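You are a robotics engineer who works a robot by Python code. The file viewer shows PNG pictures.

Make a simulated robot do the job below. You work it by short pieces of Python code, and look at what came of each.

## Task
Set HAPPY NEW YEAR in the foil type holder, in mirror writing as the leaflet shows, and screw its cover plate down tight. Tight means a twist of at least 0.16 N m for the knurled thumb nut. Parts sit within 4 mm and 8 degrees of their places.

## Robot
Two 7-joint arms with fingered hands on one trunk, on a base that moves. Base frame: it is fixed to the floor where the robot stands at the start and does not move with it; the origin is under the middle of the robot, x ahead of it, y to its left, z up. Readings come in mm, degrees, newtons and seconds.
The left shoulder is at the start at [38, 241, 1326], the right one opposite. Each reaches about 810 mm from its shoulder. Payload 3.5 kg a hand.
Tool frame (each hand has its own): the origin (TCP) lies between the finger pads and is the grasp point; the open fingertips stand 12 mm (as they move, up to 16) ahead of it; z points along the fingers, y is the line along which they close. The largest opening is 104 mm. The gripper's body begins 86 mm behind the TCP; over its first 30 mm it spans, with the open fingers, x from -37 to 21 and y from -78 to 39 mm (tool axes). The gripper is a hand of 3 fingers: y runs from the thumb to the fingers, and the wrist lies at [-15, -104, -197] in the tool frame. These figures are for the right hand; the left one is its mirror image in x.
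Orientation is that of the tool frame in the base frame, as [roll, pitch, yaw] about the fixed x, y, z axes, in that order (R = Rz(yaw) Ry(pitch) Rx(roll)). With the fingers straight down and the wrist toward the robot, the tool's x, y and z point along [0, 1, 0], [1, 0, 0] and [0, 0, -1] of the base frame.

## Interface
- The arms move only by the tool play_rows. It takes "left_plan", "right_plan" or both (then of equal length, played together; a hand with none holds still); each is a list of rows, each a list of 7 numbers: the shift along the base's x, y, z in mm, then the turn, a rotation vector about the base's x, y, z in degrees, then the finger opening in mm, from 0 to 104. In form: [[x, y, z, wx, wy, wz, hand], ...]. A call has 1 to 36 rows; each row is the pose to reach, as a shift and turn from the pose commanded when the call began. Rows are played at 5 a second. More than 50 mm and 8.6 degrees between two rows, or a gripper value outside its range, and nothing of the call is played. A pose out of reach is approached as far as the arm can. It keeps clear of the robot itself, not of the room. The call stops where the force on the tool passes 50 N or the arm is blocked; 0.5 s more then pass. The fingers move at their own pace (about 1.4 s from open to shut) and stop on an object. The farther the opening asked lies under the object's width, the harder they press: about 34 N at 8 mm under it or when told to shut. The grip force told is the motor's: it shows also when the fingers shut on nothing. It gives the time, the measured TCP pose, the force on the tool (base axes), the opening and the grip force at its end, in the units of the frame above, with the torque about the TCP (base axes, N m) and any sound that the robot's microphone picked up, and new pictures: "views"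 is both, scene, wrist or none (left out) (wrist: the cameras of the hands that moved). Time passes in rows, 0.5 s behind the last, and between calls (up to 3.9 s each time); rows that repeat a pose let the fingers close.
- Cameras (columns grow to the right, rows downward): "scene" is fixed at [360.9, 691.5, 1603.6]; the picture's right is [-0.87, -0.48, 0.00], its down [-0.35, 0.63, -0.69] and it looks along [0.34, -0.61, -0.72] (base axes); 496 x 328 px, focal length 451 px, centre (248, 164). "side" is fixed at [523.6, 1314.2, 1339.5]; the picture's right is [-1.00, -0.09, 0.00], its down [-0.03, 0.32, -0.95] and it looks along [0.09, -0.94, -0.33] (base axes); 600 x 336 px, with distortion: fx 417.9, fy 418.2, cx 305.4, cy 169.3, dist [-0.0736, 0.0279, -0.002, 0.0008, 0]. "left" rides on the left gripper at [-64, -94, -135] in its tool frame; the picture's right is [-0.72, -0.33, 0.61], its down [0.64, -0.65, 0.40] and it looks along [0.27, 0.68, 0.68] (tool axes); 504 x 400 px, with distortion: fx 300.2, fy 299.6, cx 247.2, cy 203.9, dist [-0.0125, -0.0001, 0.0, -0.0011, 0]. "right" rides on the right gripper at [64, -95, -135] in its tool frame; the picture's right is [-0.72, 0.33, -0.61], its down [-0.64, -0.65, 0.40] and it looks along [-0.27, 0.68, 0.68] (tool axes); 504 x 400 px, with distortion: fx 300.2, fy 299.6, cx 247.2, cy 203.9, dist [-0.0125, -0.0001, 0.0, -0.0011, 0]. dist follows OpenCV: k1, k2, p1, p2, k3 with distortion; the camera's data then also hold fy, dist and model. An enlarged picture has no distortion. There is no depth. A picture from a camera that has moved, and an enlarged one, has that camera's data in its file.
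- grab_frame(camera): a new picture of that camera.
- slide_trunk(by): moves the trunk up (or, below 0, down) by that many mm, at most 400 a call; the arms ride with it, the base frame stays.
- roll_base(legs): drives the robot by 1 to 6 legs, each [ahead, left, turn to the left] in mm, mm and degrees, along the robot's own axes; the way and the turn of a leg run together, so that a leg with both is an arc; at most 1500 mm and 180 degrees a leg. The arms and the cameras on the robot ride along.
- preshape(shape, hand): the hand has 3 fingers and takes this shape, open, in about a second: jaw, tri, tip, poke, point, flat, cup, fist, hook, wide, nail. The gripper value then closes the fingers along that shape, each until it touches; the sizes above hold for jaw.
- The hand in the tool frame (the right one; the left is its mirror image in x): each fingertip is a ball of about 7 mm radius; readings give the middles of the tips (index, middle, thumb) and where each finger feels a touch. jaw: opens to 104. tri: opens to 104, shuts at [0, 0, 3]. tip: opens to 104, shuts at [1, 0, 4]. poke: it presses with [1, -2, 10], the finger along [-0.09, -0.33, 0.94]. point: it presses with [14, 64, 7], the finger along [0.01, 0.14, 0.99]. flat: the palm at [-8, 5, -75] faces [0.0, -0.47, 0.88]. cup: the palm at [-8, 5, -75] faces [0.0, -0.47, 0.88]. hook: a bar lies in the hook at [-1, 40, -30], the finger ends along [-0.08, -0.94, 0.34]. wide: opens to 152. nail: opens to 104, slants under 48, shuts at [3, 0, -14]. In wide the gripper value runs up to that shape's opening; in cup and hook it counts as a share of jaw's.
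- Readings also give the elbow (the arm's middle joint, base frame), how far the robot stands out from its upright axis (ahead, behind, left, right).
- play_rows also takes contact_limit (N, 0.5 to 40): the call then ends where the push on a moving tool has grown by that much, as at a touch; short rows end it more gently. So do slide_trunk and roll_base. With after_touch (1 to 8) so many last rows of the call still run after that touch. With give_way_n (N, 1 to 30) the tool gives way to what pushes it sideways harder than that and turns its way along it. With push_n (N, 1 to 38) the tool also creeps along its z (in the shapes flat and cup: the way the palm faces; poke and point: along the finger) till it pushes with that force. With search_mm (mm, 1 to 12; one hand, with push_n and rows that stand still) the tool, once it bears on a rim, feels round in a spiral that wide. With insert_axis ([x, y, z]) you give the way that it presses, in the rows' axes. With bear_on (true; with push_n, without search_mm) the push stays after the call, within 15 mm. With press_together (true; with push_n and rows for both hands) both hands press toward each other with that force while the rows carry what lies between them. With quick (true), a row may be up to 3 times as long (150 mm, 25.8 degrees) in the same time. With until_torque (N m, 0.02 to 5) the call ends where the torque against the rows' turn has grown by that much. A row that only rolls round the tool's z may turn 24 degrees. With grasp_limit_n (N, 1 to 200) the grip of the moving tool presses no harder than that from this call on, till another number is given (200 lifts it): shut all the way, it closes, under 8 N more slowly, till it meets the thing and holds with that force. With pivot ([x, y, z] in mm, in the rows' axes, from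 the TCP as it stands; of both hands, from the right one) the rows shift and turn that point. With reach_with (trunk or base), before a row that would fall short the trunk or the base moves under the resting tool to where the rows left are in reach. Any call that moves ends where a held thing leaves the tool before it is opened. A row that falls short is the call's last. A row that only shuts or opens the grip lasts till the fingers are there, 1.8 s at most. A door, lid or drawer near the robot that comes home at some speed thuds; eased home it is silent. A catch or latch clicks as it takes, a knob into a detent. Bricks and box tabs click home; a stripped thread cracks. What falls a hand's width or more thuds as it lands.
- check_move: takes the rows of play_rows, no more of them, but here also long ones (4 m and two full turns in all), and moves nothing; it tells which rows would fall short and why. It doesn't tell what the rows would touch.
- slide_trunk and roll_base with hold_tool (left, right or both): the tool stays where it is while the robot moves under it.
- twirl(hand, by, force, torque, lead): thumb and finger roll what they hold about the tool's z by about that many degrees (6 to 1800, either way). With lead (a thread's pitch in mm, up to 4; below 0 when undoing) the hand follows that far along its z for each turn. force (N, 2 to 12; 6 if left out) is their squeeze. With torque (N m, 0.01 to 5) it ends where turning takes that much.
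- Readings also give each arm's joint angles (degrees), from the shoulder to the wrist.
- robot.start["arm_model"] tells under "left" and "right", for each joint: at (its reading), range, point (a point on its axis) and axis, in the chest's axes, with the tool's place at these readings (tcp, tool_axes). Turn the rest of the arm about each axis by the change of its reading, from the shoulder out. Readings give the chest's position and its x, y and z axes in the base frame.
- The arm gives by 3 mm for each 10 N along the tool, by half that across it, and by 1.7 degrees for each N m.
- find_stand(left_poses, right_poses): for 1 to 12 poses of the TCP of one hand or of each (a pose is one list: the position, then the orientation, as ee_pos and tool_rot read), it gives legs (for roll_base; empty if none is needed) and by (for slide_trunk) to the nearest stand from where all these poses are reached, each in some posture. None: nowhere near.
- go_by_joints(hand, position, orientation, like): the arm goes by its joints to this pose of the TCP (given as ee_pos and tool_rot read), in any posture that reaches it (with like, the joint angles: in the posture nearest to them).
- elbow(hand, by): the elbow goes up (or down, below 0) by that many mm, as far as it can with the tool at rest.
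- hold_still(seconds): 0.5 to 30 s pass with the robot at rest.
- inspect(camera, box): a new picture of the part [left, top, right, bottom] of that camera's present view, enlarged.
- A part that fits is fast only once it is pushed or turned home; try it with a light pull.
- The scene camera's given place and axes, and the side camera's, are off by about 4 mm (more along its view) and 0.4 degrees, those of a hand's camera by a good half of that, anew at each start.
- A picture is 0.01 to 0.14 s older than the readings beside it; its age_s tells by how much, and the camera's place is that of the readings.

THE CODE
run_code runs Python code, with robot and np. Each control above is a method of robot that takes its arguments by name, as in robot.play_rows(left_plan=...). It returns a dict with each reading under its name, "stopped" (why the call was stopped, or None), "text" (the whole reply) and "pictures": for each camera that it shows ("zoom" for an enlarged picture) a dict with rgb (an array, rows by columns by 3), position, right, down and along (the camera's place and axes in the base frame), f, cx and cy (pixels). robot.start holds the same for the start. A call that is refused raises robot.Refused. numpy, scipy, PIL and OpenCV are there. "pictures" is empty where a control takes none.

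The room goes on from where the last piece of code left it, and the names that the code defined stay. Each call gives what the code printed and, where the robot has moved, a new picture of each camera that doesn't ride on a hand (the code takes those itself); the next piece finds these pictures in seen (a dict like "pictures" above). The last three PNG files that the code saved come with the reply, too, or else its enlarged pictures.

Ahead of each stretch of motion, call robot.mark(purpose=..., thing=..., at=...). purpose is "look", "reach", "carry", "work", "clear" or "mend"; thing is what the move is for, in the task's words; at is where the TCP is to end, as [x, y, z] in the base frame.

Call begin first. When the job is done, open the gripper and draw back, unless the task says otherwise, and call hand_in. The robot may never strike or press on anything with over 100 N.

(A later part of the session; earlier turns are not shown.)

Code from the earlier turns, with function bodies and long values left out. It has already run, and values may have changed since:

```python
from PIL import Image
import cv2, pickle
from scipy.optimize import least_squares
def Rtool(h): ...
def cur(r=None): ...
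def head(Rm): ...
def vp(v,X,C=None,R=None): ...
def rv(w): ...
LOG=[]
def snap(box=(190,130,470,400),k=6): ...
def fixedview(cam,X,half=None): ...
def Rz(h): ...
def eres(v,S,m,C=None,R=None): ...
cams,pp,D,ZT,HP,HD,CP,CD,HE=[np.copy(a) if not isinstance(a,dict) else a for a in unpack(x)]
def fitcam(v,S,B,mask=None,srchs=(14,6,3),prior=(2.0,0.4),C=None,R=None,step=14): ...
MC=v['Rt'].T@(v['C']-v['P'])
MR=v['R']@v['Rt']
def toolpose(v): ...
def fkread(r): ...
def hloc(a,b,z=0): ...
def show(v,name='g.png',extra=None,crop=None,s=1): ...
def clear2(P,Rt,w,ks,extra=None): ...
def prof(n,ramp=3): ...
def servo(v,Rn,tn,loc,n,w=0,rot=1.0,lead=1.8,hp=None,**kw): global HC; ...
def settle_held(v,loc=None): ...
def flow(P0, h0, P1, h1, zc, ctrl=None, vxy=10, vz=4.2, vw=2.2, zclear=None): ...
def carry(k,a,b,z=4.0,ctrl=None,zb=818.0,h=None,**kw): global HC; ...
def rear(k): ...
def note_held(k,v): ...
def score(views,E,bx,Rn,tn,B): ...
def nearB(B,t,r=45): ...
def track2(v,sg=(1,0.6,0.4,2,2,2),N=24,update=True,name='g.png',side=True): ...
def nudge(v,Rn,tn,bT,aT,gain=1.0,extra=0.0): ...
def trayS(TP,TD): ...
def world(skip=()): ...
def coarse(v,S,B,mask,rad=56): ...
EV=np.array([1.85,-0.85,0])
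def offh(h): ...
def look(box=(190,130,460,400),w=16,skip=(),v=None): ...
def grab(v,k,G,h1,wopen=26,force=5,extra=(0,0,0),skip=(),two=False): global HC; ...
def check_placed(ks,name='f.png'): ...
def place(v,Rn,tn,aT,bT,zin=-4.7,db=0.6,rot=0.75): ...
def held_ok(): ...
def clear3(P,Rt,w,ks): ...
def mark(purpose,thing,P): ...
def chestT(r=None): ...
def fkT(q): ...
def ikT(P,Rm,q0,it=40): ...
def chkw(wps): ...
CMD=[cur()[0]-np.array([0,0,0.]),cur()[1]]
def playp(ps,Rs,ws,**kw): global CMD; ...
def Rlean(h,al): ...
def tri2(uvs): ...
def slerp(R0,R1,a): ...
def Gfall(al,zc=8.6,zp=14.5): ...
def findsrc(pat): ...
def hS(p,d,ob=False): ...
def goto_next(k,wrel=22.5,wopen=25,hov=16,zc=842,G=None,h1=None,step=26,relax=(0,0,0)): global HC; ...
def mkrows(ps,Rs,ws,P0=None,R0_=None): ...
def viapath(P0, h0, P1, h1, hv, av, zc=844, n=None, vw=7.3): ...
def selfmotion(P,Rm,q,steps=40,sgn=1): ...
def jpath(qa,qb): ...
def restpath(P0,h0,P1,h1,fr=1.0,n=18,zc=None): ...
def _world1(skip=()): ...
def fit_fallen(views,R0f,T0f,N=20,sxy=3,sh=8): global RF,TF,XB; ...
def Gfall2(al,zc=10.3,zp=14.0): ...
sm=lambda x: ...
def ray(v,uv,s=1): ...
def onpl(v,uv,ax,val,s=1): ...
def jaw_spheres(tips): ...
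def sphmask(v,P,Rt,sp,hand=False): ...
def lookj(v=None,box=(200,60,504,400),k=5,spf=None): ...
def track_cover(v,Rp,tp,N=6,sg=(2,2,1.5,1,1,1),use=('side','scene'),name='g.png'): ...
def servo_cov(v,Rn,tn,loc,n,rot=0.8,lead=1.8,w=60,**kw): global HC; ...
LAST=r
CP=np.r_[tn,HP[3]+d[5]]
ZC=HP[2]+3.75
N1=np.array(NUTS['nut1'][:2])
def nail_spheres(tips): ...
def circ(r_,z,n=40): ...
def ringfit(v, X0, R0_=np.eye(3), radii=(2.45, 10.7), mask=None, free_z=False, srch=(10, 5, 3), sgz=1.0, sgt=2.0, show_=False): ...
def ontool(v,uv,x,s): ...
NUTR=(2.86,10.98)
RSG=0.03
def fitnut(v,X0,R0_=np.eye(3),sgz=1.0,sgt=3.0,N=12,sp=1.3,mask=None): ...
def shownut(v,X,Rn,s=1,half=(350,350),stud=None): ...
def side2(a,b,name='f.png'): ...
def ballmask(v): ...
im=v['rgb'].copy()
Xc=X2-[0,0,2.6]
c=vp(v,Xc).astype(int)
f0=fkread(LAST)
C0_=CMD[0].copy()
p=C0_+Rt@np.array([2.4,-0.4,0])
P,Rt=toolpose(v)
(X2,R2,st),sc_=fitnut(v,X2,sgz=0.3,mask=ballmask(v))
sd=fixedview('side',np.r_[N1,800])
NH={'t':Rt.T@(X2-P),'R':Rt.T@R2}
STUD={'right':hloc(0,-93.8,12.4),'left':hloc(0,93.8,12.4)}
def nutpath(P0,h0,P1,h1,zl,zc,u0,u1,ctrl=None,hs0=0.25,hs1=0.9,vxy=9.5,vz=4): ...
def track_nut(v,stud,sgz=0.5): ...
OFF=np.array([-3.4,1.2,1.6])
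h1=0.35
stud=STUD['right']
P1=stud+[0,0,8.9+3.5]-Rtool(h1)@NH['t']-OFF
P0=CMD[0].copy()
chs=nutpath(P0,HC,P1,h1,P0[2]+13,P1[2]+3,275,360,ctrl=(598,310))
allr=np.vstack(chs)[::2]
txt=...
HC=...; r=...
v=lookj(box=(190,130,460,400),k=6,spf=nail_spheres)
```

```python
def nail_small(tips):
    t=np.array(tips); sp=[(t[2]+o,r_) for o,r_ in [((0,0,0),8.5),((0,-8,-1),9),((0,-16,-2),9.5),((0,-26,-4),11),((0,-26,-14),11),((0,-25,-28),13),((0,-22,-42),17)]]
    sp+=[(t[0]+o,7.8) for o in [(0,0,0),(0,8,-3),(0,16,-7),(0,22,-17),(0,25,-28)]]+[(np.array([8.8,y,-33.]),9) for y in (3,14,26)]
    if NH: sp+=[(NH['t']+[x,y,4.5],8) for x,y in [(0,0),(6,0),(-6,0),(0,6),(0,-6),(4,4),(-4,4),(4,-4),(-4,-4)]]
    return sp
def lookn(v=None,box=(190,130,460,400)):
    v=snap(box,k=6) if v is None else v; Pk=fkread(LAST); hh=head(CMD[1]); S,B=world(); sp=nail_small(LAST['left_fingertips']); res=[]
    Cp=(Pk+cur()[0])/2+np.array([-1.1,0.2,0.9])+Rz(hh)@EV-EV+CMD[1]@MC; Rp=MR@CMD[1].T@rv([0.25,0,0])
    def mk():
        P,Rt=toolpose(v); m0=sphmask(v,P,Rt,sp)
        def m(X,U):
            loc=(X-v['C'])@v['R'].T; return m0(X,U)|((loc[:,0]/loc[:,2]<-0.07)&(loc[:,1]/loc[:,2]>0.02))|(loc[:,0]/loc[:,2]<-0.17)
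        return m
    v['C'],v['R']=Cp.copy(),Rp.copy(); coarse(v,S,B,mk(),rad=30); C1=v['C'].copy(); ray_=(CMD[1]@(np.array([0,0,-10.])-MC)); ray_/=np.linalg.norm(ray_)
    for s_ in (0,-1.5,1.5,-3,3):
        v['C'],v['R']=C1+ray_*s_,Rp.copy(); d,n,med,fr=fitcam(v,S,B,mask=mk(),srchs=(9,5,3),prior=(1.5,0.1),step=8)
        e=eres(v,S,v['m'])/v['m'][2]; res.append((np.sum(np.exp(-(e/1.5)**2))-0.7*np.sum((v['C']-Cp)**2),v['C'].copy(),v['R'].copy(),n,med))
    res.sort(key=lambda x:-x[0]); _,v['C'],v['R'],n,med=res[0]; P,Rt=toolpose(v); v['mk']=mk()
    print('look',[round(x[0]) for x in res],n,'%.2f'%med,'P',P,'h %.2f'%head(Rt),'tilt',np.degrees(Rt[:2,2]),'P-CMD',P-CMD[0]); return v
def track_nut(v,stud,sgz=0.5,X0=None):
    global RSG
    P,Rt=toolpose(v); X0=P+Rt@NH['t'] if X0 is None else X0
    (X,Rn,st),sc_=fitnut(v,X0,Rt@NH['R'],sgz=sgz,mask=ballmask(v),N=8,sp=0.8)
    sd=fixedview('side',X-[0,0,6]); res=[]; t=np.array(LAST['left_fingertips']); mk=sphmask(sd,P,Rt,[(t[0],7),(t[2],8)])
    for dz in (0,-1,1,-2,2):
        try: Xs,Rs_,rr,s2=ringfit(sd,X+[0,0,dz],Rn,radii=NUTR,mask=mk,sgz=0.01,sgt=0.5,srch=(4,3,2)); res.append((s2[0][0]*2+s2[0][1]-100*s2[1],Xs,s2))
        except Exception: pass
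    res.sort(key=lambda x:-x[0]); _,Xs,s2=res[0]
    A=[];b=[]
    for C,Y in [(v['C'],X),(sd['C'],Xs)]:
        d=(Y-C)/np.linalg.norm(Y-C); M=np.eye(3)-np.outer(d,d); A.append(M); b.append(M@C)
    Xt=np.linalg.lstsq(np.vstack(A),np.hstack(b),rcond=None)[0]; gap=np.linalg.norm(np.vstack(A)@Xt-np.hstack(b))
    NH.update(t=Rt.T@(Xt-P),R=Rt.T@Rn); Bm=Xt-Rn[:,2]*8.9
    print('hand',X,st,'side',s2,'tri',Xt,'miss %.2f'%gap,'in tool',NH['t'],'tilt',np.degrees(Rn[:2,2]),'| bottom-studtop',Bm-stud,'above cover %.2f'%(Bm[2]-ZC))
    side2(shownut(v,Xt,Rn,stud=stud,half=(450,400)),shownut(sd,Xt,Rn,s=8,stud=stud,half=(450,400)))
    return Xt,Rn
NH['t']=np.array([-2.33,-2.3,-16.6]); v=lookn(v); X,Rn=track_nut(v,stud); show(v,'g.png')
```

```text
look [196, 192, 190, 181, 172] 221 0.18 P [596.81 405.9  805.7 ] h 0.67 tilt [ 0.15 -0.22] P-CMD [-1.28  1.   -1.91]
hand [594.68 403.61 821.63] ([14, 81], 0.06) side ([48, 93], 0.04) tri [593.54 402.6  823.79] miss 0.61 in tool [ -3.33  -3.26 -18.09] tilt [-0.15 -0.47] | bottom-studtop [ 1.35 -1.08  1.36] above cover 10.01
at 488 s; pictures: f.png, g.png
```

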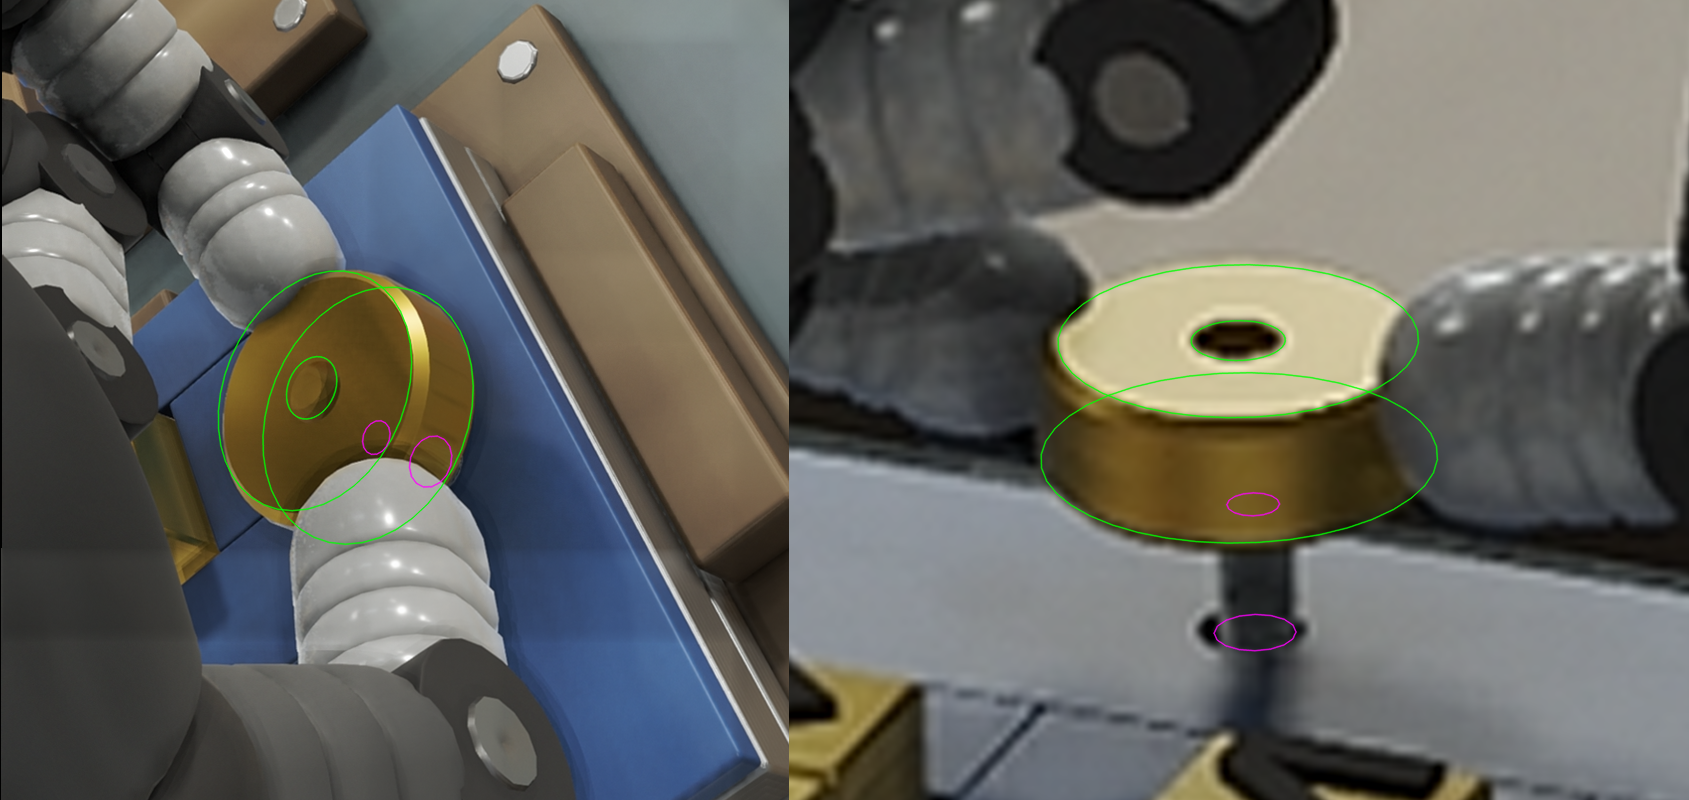

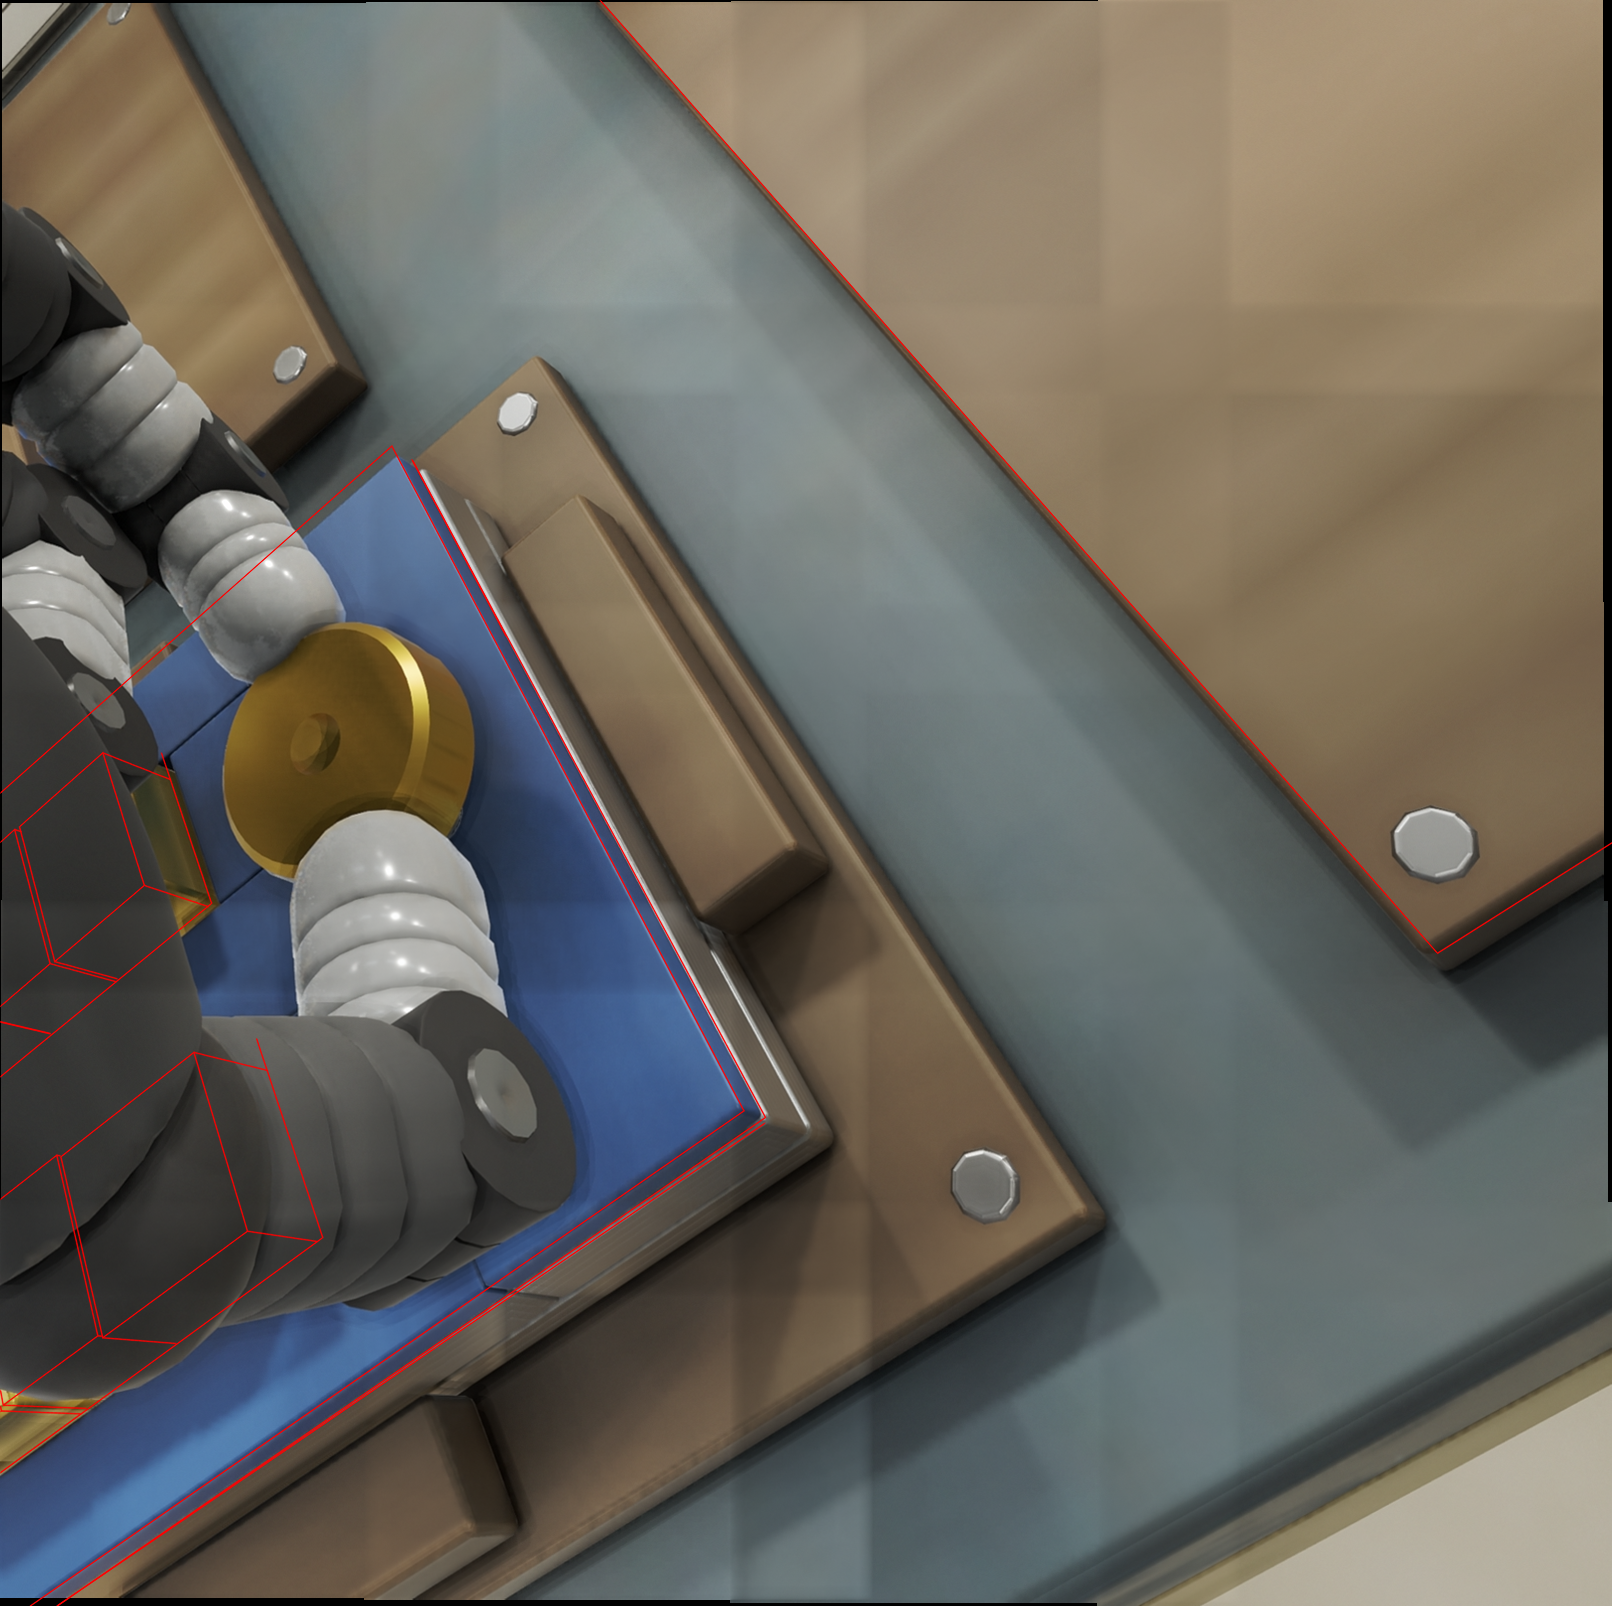

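```python
Cp=v['C'].copy(); Rp=MR@CMD[1].T@rv([0.25,0,0])
pts3=np.array([hloc(HD[1],-HD[0],0),hloc(-HD[1],-HD[0],0),CP[:3]+Rz(CP[3])@[CD[1],-CD[0],0],CP[:3]+Rz(CP[3])@[-CD[1],-CD[0],0]]); px=np.array([(421,469.5),(765,1116),(398,456),(742,1107)])
im=v['rgb']; tiles=[cv2.resize(im[y-40:y+40,x-40:x+40],None,fx=8,fy=8,interpolation=cv2.INTER_CUBIC) for x,y in [(410,463),(753,1112)]]
sol=least_squares(lambda d:(vp(v,pts3,Cp+d,Rp)-px).ravel(),np.zeros(3)); print(sol.x,sol.fun)
v['C'],v['R']=Cp+sol.x,Rp; P,Rt=toolpose(v); print(P,P-CMD[0])
for t_,(x,y) in zip(tiles,[(410,463),(753,1112)]):
    for q in vp(v,pts3): cv2.circle(t_,tuple(np.round((q-[x-40,y-40]+0.5)*8).astype(int)),5,(255,0,0),-1)
Image.fromarray(np.hstack(tiles)).save('g.png')
NH['t']=np.array([-2.33,-2.3,-16.6]); X,Rn=track_nut(v,stud)
```

```text
[-1.69 -0.69  4.04] [-4.17  1.98  0.67  0.38 -1.74  1.16  3.58 -2.62]
[595.14 404.62 809.45] [-2.95 -0.28  1.85]
hand [593.01 402.34 825.4 ] ([14, 81], 0.08) side ([48, 92], 0.02) tri [593.78 402.91 824.28] miss 0.12 in tool [ -1.76  -1.37 -14.82] tilt [ 0.06 -0.45] | bottom-studtop [ 1.55 -0.77  1.85] above cover 10.50
at 488 s; pictures: g.png, f.png
```

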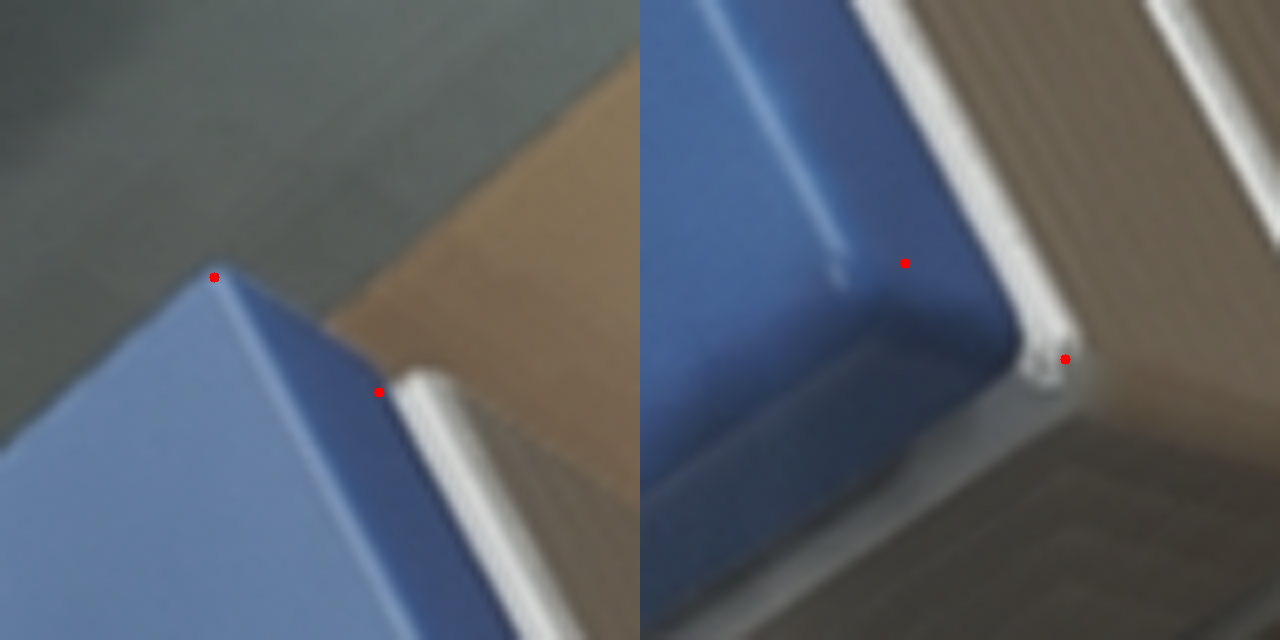

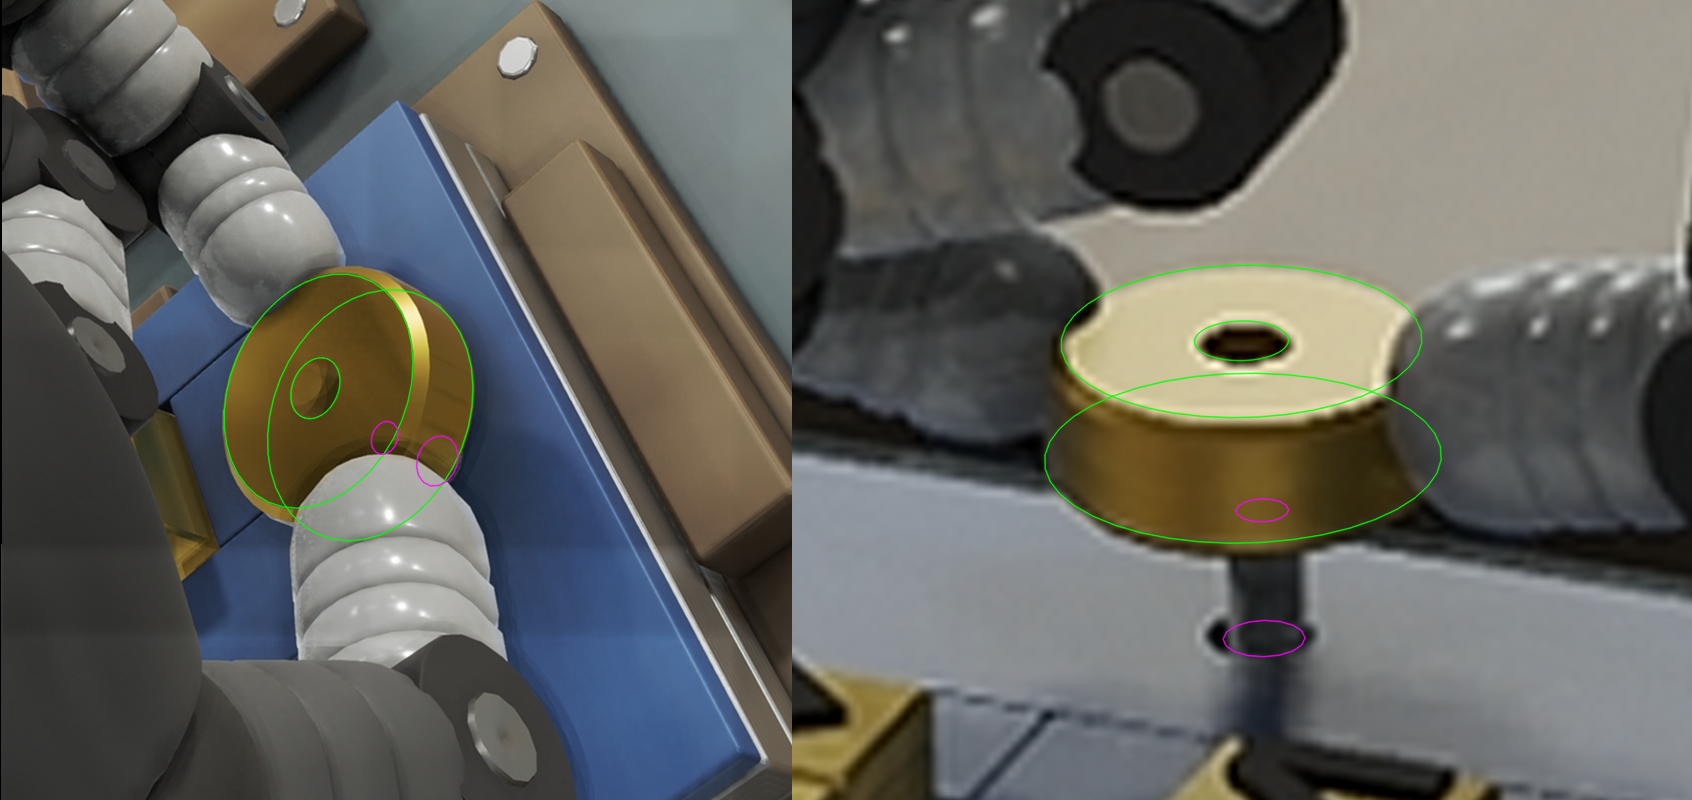

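```python
STUD['right']=STUD['right']+[-0.15,0,0]; stud=STUD['right']
def lookc(v=None,box=(190,130,460,400)):
    # hand camera fitted on holder, cover and type only, with the depth kept near the arm's own reading
    v=snap(box,k=6) if v is None else v; Pk=fkread(LAST); hh=head(CMD[1]); S,B=_world1(); sp=nail_small(LAST['left_fingertips'])
    Cp=(Pk+cur()[0])/2+np.array([-1.1,0.2,0.9])+Rz(hh)@EV-EV+CMD[1]@MC; Rp=MR@CMD[1].T@rv([0.25,0,0])
    def mk():
        P,Rt=toolpose(v); m0=sphmask(v,P,Rt,sp)
        def m(X,U):
            loc=(X-v['C'])@v['R'].T; return m0(X,U)|((loc[:,0]/loc[:,2]<-0.07)&(loc[:,1]/loc[:,2]>0.02))|(loc[:,0]/loc[:,2]<-0.17)
        return m
    v['C'],v['R']=Cp.copy(),Rp.copy(); coarse(v,S,B,mk(),rad=26); d,n,med,fr=fitcam(v,S,B,mask=mk(),srchs=(12,6,3),prior=(0.25,0.05),step=8)
    d,n,med,fr=fitcam(v,S,B,mask=mk(),srchs=(6,3),prior=(0.25,0.05),step=8)
    P,Rt=toolpose(v); v['mk']=mk(); print('look',n,'%.2f'%med,'P',P,'h %.2f'%head(Rt),'P-CMD',P-CMD[0]); return v
C0_=CMD[0].copy(); d=np.array([-1.6,0.9,-1.1])
r=playp([C0_+d*[0.8,0.8,0.3],C0_+d],[CMD[1]]*2,[0,0],contact_limit=2); print(r['left_fingertips'],r.get('left_touch'))
NH['t']=np.array([-2.2,-2.0,-16.0]); v=lookc(); X,Rn=track_nut(v,stud); show(v,'g.png',crop=(X,600,600))
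```

```text
t 489.2 stop None P [596.04 407.01 804.7 ] h 0.70 tilt [ 0.2 -0.1] F [0.26 0.18 0.2 ] w 18.0 gf 5.3
   q [6.0, 74.4, -70.2, 112.6, -20.3, -46.9, 113.1]
[[-2.8, 15.9, -13.4], [9.5, -2.8, -57.2], [-2.1, -17.3, -15.0]] [[-3.1, 10.6, -12.7], None, [-1.8, -11.6, -14.4]]
look 118 0.29 P [594.33 406.8  806.17] h 0.72 P-CMD [-2.15  1.01 -0.34]
hand [592.32 404.63 821.94] ([39, 74], 0.04) side ([48, 94], 0.03) tri [592.2  404.53 822.15] miss 0.03 in tool [ -2.34  -2.12 -15.97] tilt [-0.17 -0.34] | bottom-studtop [ 0.16  0.83 -0.29] above cover 8.36
at 489 s; pictures: scene, side, f.png, g.png
```

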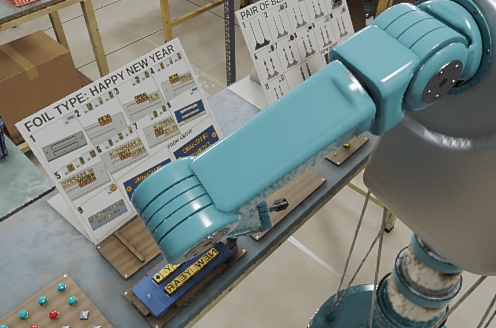

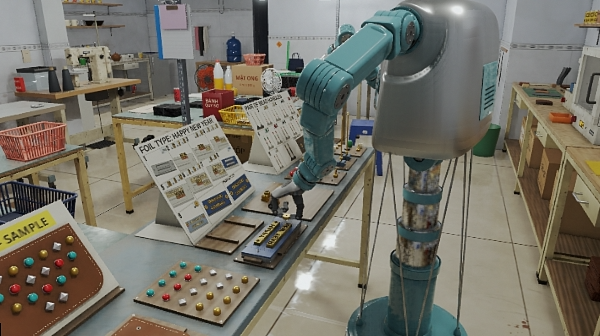

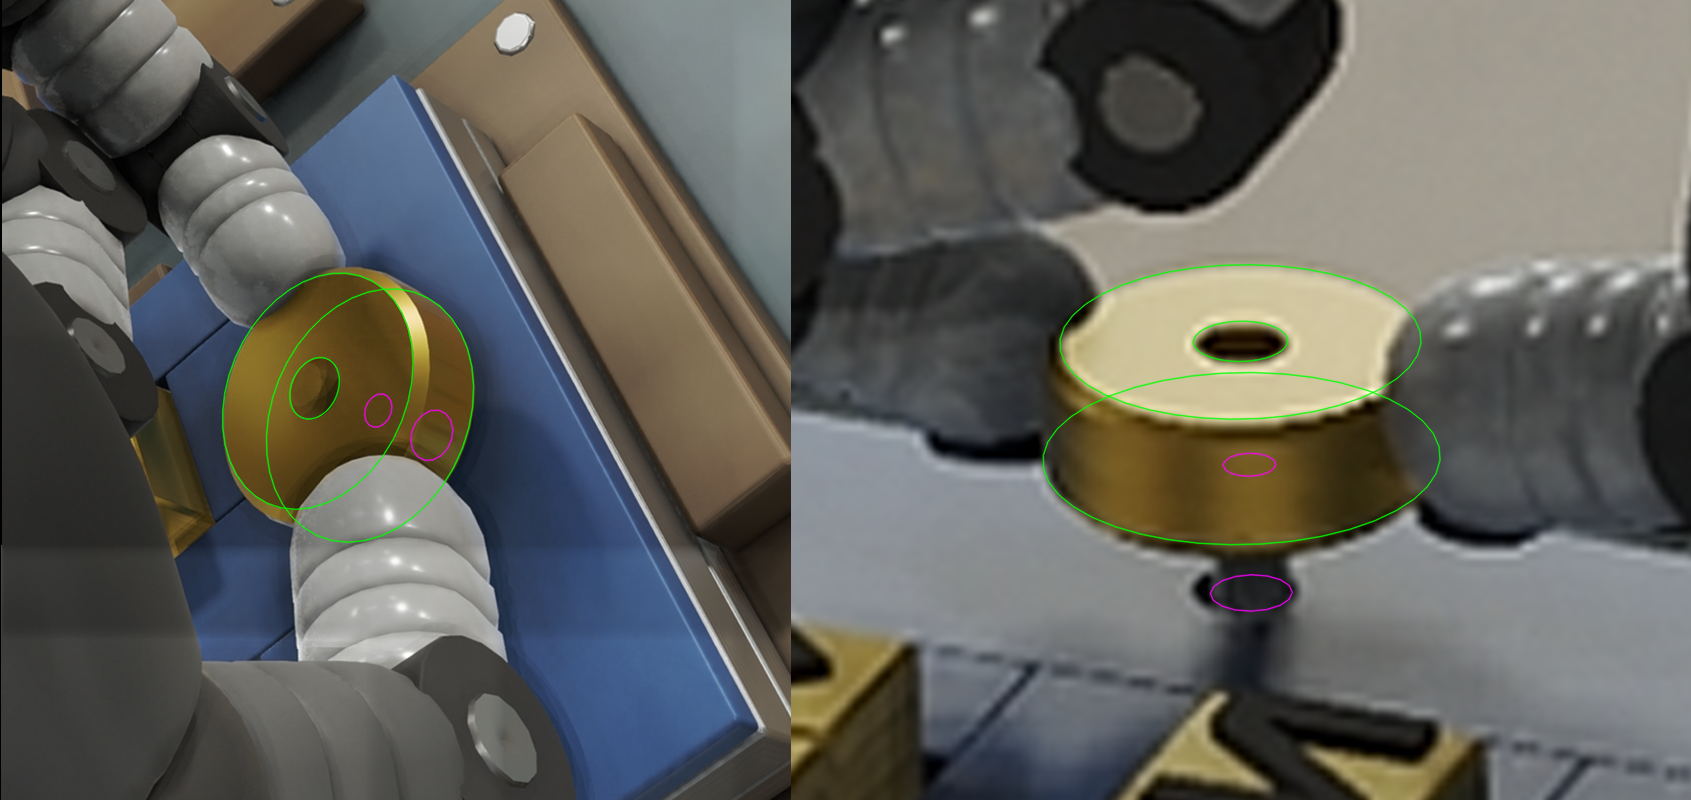

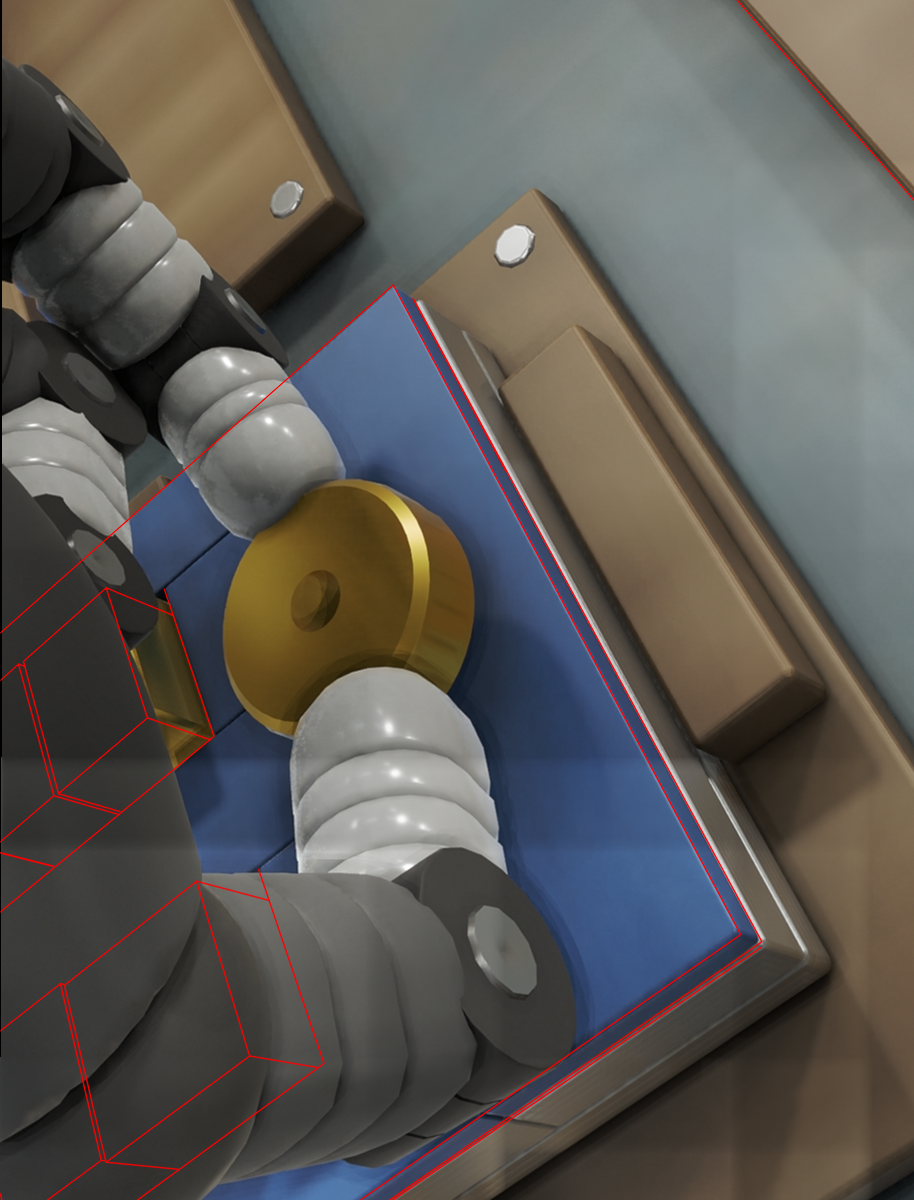

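```python
C0_=CMD[0].copy(); d=np.array([-0.3,-0.7,0])
r=playp([C0_+d+[0,0,-z] for z in (0.4,1.2,2.0,2.8,3.6)],[CMD[1]]*5,[0]*5,contact_limit=2); print(r['left_fingertips'],r.get('left_touch'),[l for l in r['text'].split('\n') if 'sound' in l or 'heard' in l])
v=lookc(); X,Rn=track_nut(v,stud)
```

```text
t 490.5 stop None P [594.25 404.04 802.2 ] h 0.70 tilt [ 0.2 -0.1] F [ 1.75  0.79 -0.2 ] w 18.0 gf 5.1
   q [5.9, 73.6, -70.2, 112.0, -20.5, -47.1, 113.0]
[[-2.4, 16.2, -12.8], [9.5, -2.8, -57.2], [-2.1, -17.3, -15.0]] [[-3.0, 11.8, -12.7], None, [-2.7, -12.3, -14.1]] []
look 113 0.32 P [593.8  404.78 803.26] h 0.77 P-CMD [-2.39 -0.32  0.35]
hand [591.89 402.91 819.07] ([48, 60], 0.04) side ([48, 93], 0.04) tri [591.95 403.   818.84] miss 0.14 in tool [ -1.85  -1.83 -15.58] tilt [ 0.27 -0.12] | bottom-studtop [-0.16 -0.73 -3.59] above cover 5.06
at 491 s; pictures: scene, side, f.png
```

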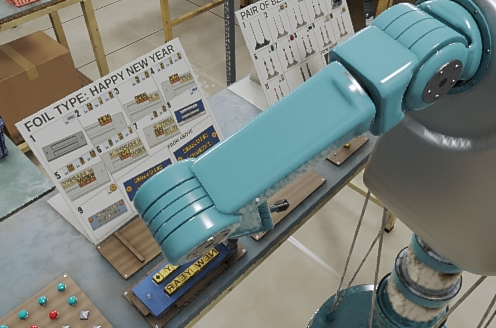

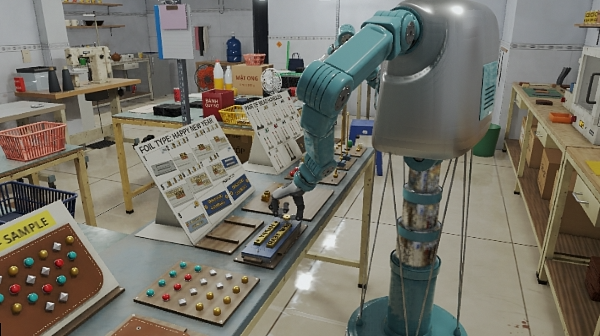

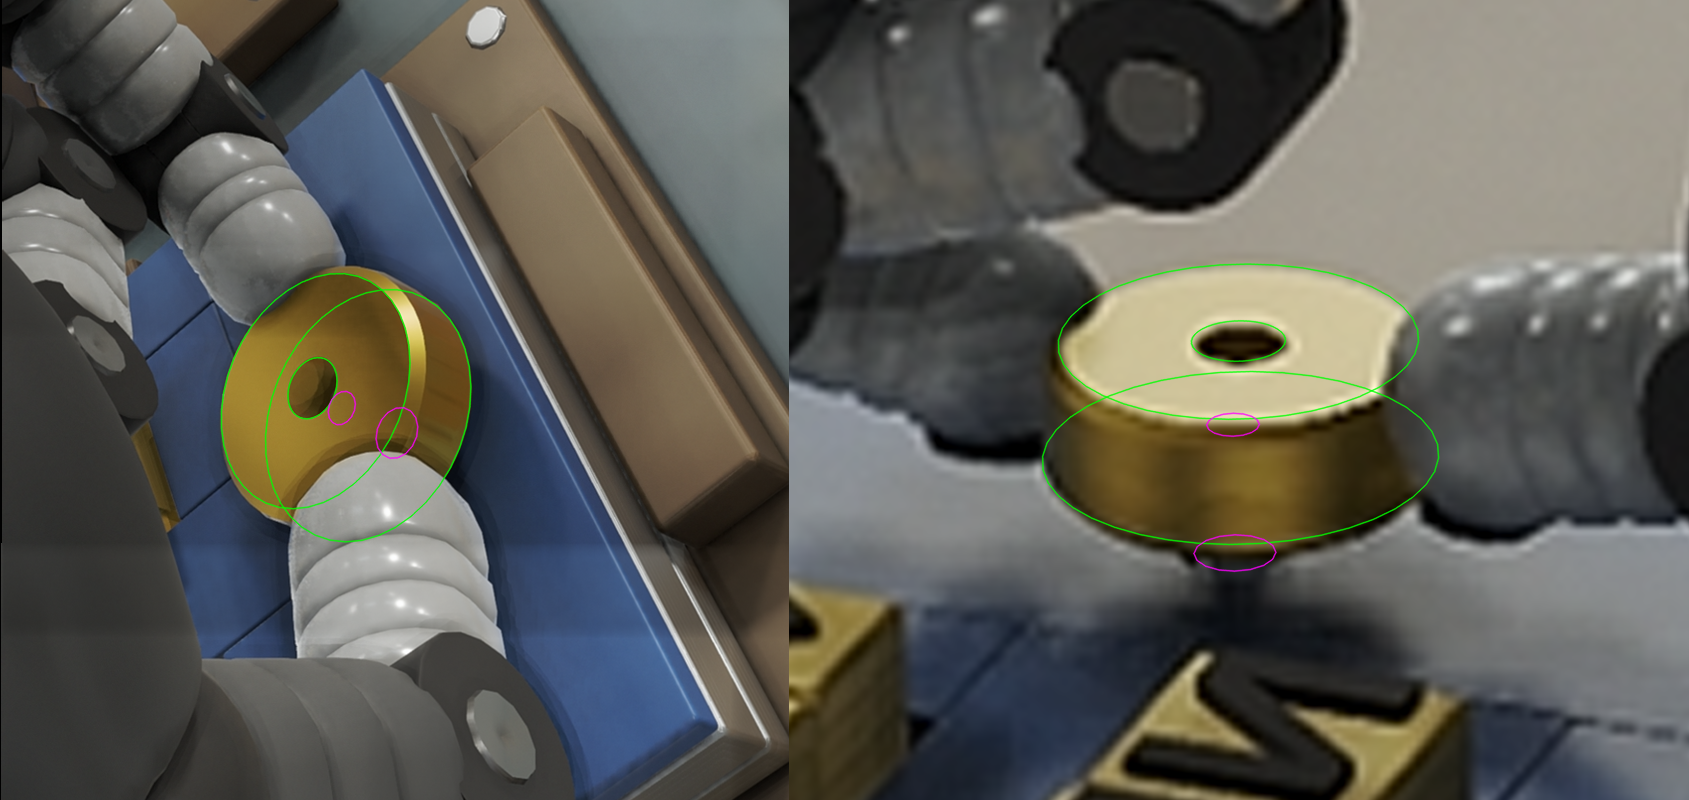

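```python
C0_=CMD[0].copy(); d=np.array([0.5,0.4,0])
r=playp([C0_+d+[0,0,-z] for z in (0.5,1.3,2.1,2.9,3.7,4.5)],[CMD[1]]*6,[0]*6,contact_limit=2.5); print(r['left_fingertips'],r.get('left_touch'),[l for l in r['text'].split('\n') if 'sound' in l or 'heard' in l])
v=lookc(); X,Rn=track_nut(v,stud)
```

```text
t 492.4 stop stopped in row 6 (left hand): the force on the tool changed by as much as was asked; the commanded pose now lies on the row's line, as far along as the tool got P [594.86 405.24 800.6 ] h 0.70 tilt [ 0.2 -0.1] F [0.31 0.39 1.4 ] w 18.1 gf 4.6
   q [5.8, 73.4, -70.1, 111.6, -20.6, -46.9, 113.0]
[[-3.4, 15.6, -12.6], [9.5, -2.8, -57.2], [-2.1, -17.3, -15.0]] [[-2.7, 11.9, -13.5], None, [-1.9, -12.4, -14.4]] []
look 110 0.29 P [594.19 405.09 801.47] h 0.77 P-CMD [-2.5  -0.41 -0.05]
hand [592.58 403.32 817.25] ([48, 59], 0.01) side ([48, 92], 0.02) tri [592.38 403.24 817.33] miss 0.17 in tool [ -1.92  -1.79 -15.85] tilt [ 0.24 -0.24] | bottom-studtop [ 0.27 -0.47 -5.1 ] above cover 3.55
at 492 s; pictures: scene, side, f.png
```

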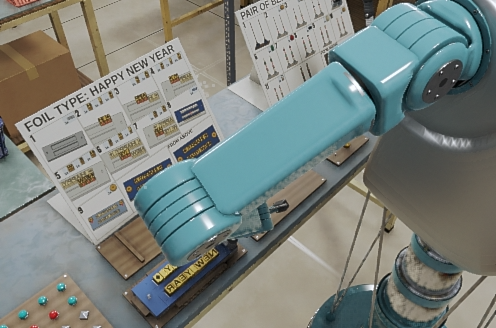

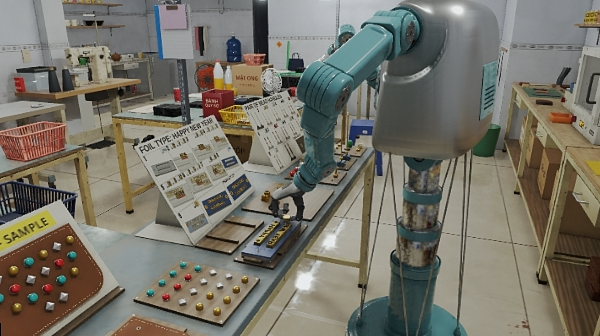

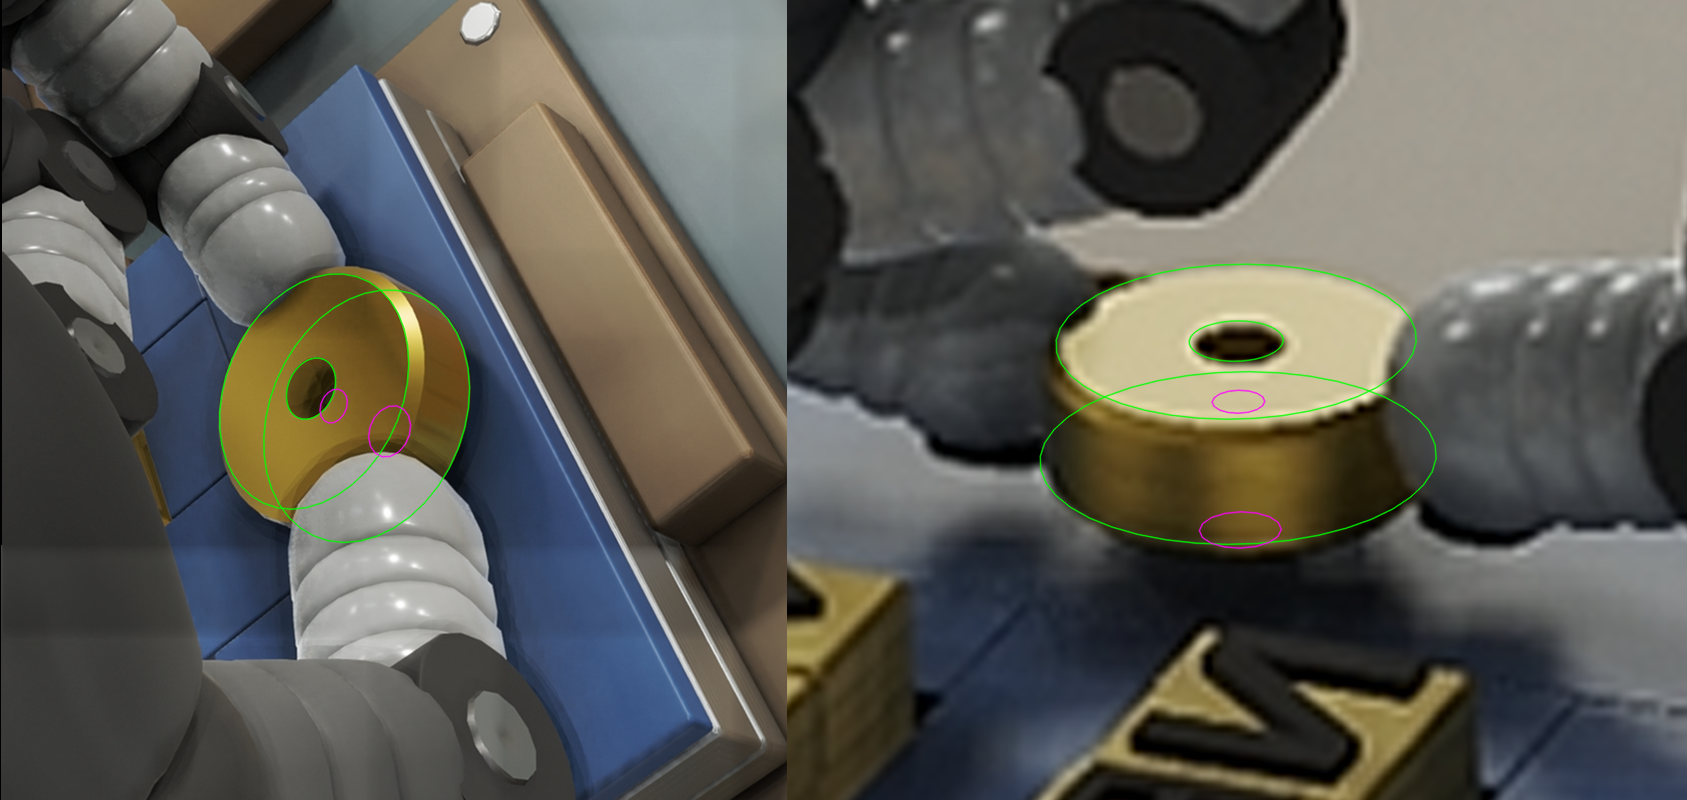

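```python
def twirl(by,**kw):
    global LAST,HC
    f0=fkread(LAST); h0=head(cur()[1]); r=robot.twirl(hand='left',by=by,**kw); LAST=r; LOG.append(r)
    L=r['text'].split('\n'); print('\n'.join(l for l in L if not l.startswith(('right_','chest','robot x','stands','trunk','left_elbow','left_shape'))))
    CMD[0]=CMD[0]+(fkread(r)-f0); dh=head(cur()[1])-h0
    if abs(dh)>1: CMD[1]=Rz(dh)@CMD[1]; HC+=dh
    print('moved',fkread(r)-f0,'dh',dh); return r
mark('work','knurled thumb nut',toolpose(v)[0]-[0,0,3.5])
r=twirl(540,force=6,torque=0.2,lead=0.8)
v=lookc(); X,Rn=track_nut(v,stud,X0=np.r_[stud[:2],X[2]-1])
```

```text
time: 528.4
left_ee_pos: [680.0, 234.1, 800.8]
left_tool_rot: [179.8, 0.1, 75.5]
left_contact_force: [-0.5, 0.1, -0.5]
left_ft_torque: [0.0, -0.03, 0.04]
left_grip_width: 26.3
left_grasp_force: 0.1
left_fingertips: [[-4.1, 20.9, -12.8], [9.8, -3.2, -50.2], [-1.3, -21.7, -14.7]]
left_joint angles: [5.7, 73.2, -70.1, 111.4, -20.7, -46.8, 113.0]
fingers rolled: 537.0
strokes: 18
moved [-0.83 -0.47 -1.4 ] dh 0.0
look 100 0.30 P [593.68 404.78 800.8 ] h 0.74 P-CMD [-2.18 -0.25  0.68]
hand [592.23 402.98 816.29] ([48, 90], 0.05) side ([48, 120], 0.02) tri [592.56 403.29 815.61] miss 0.22 in tool [ -1.55  -1.09 -14.81] tilt [0.03 0.02] | bottom-studtop [ 0.49 -0.46 -6.82] above cover 1.83
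at 528 s; pictures: scene, side, f.png
```

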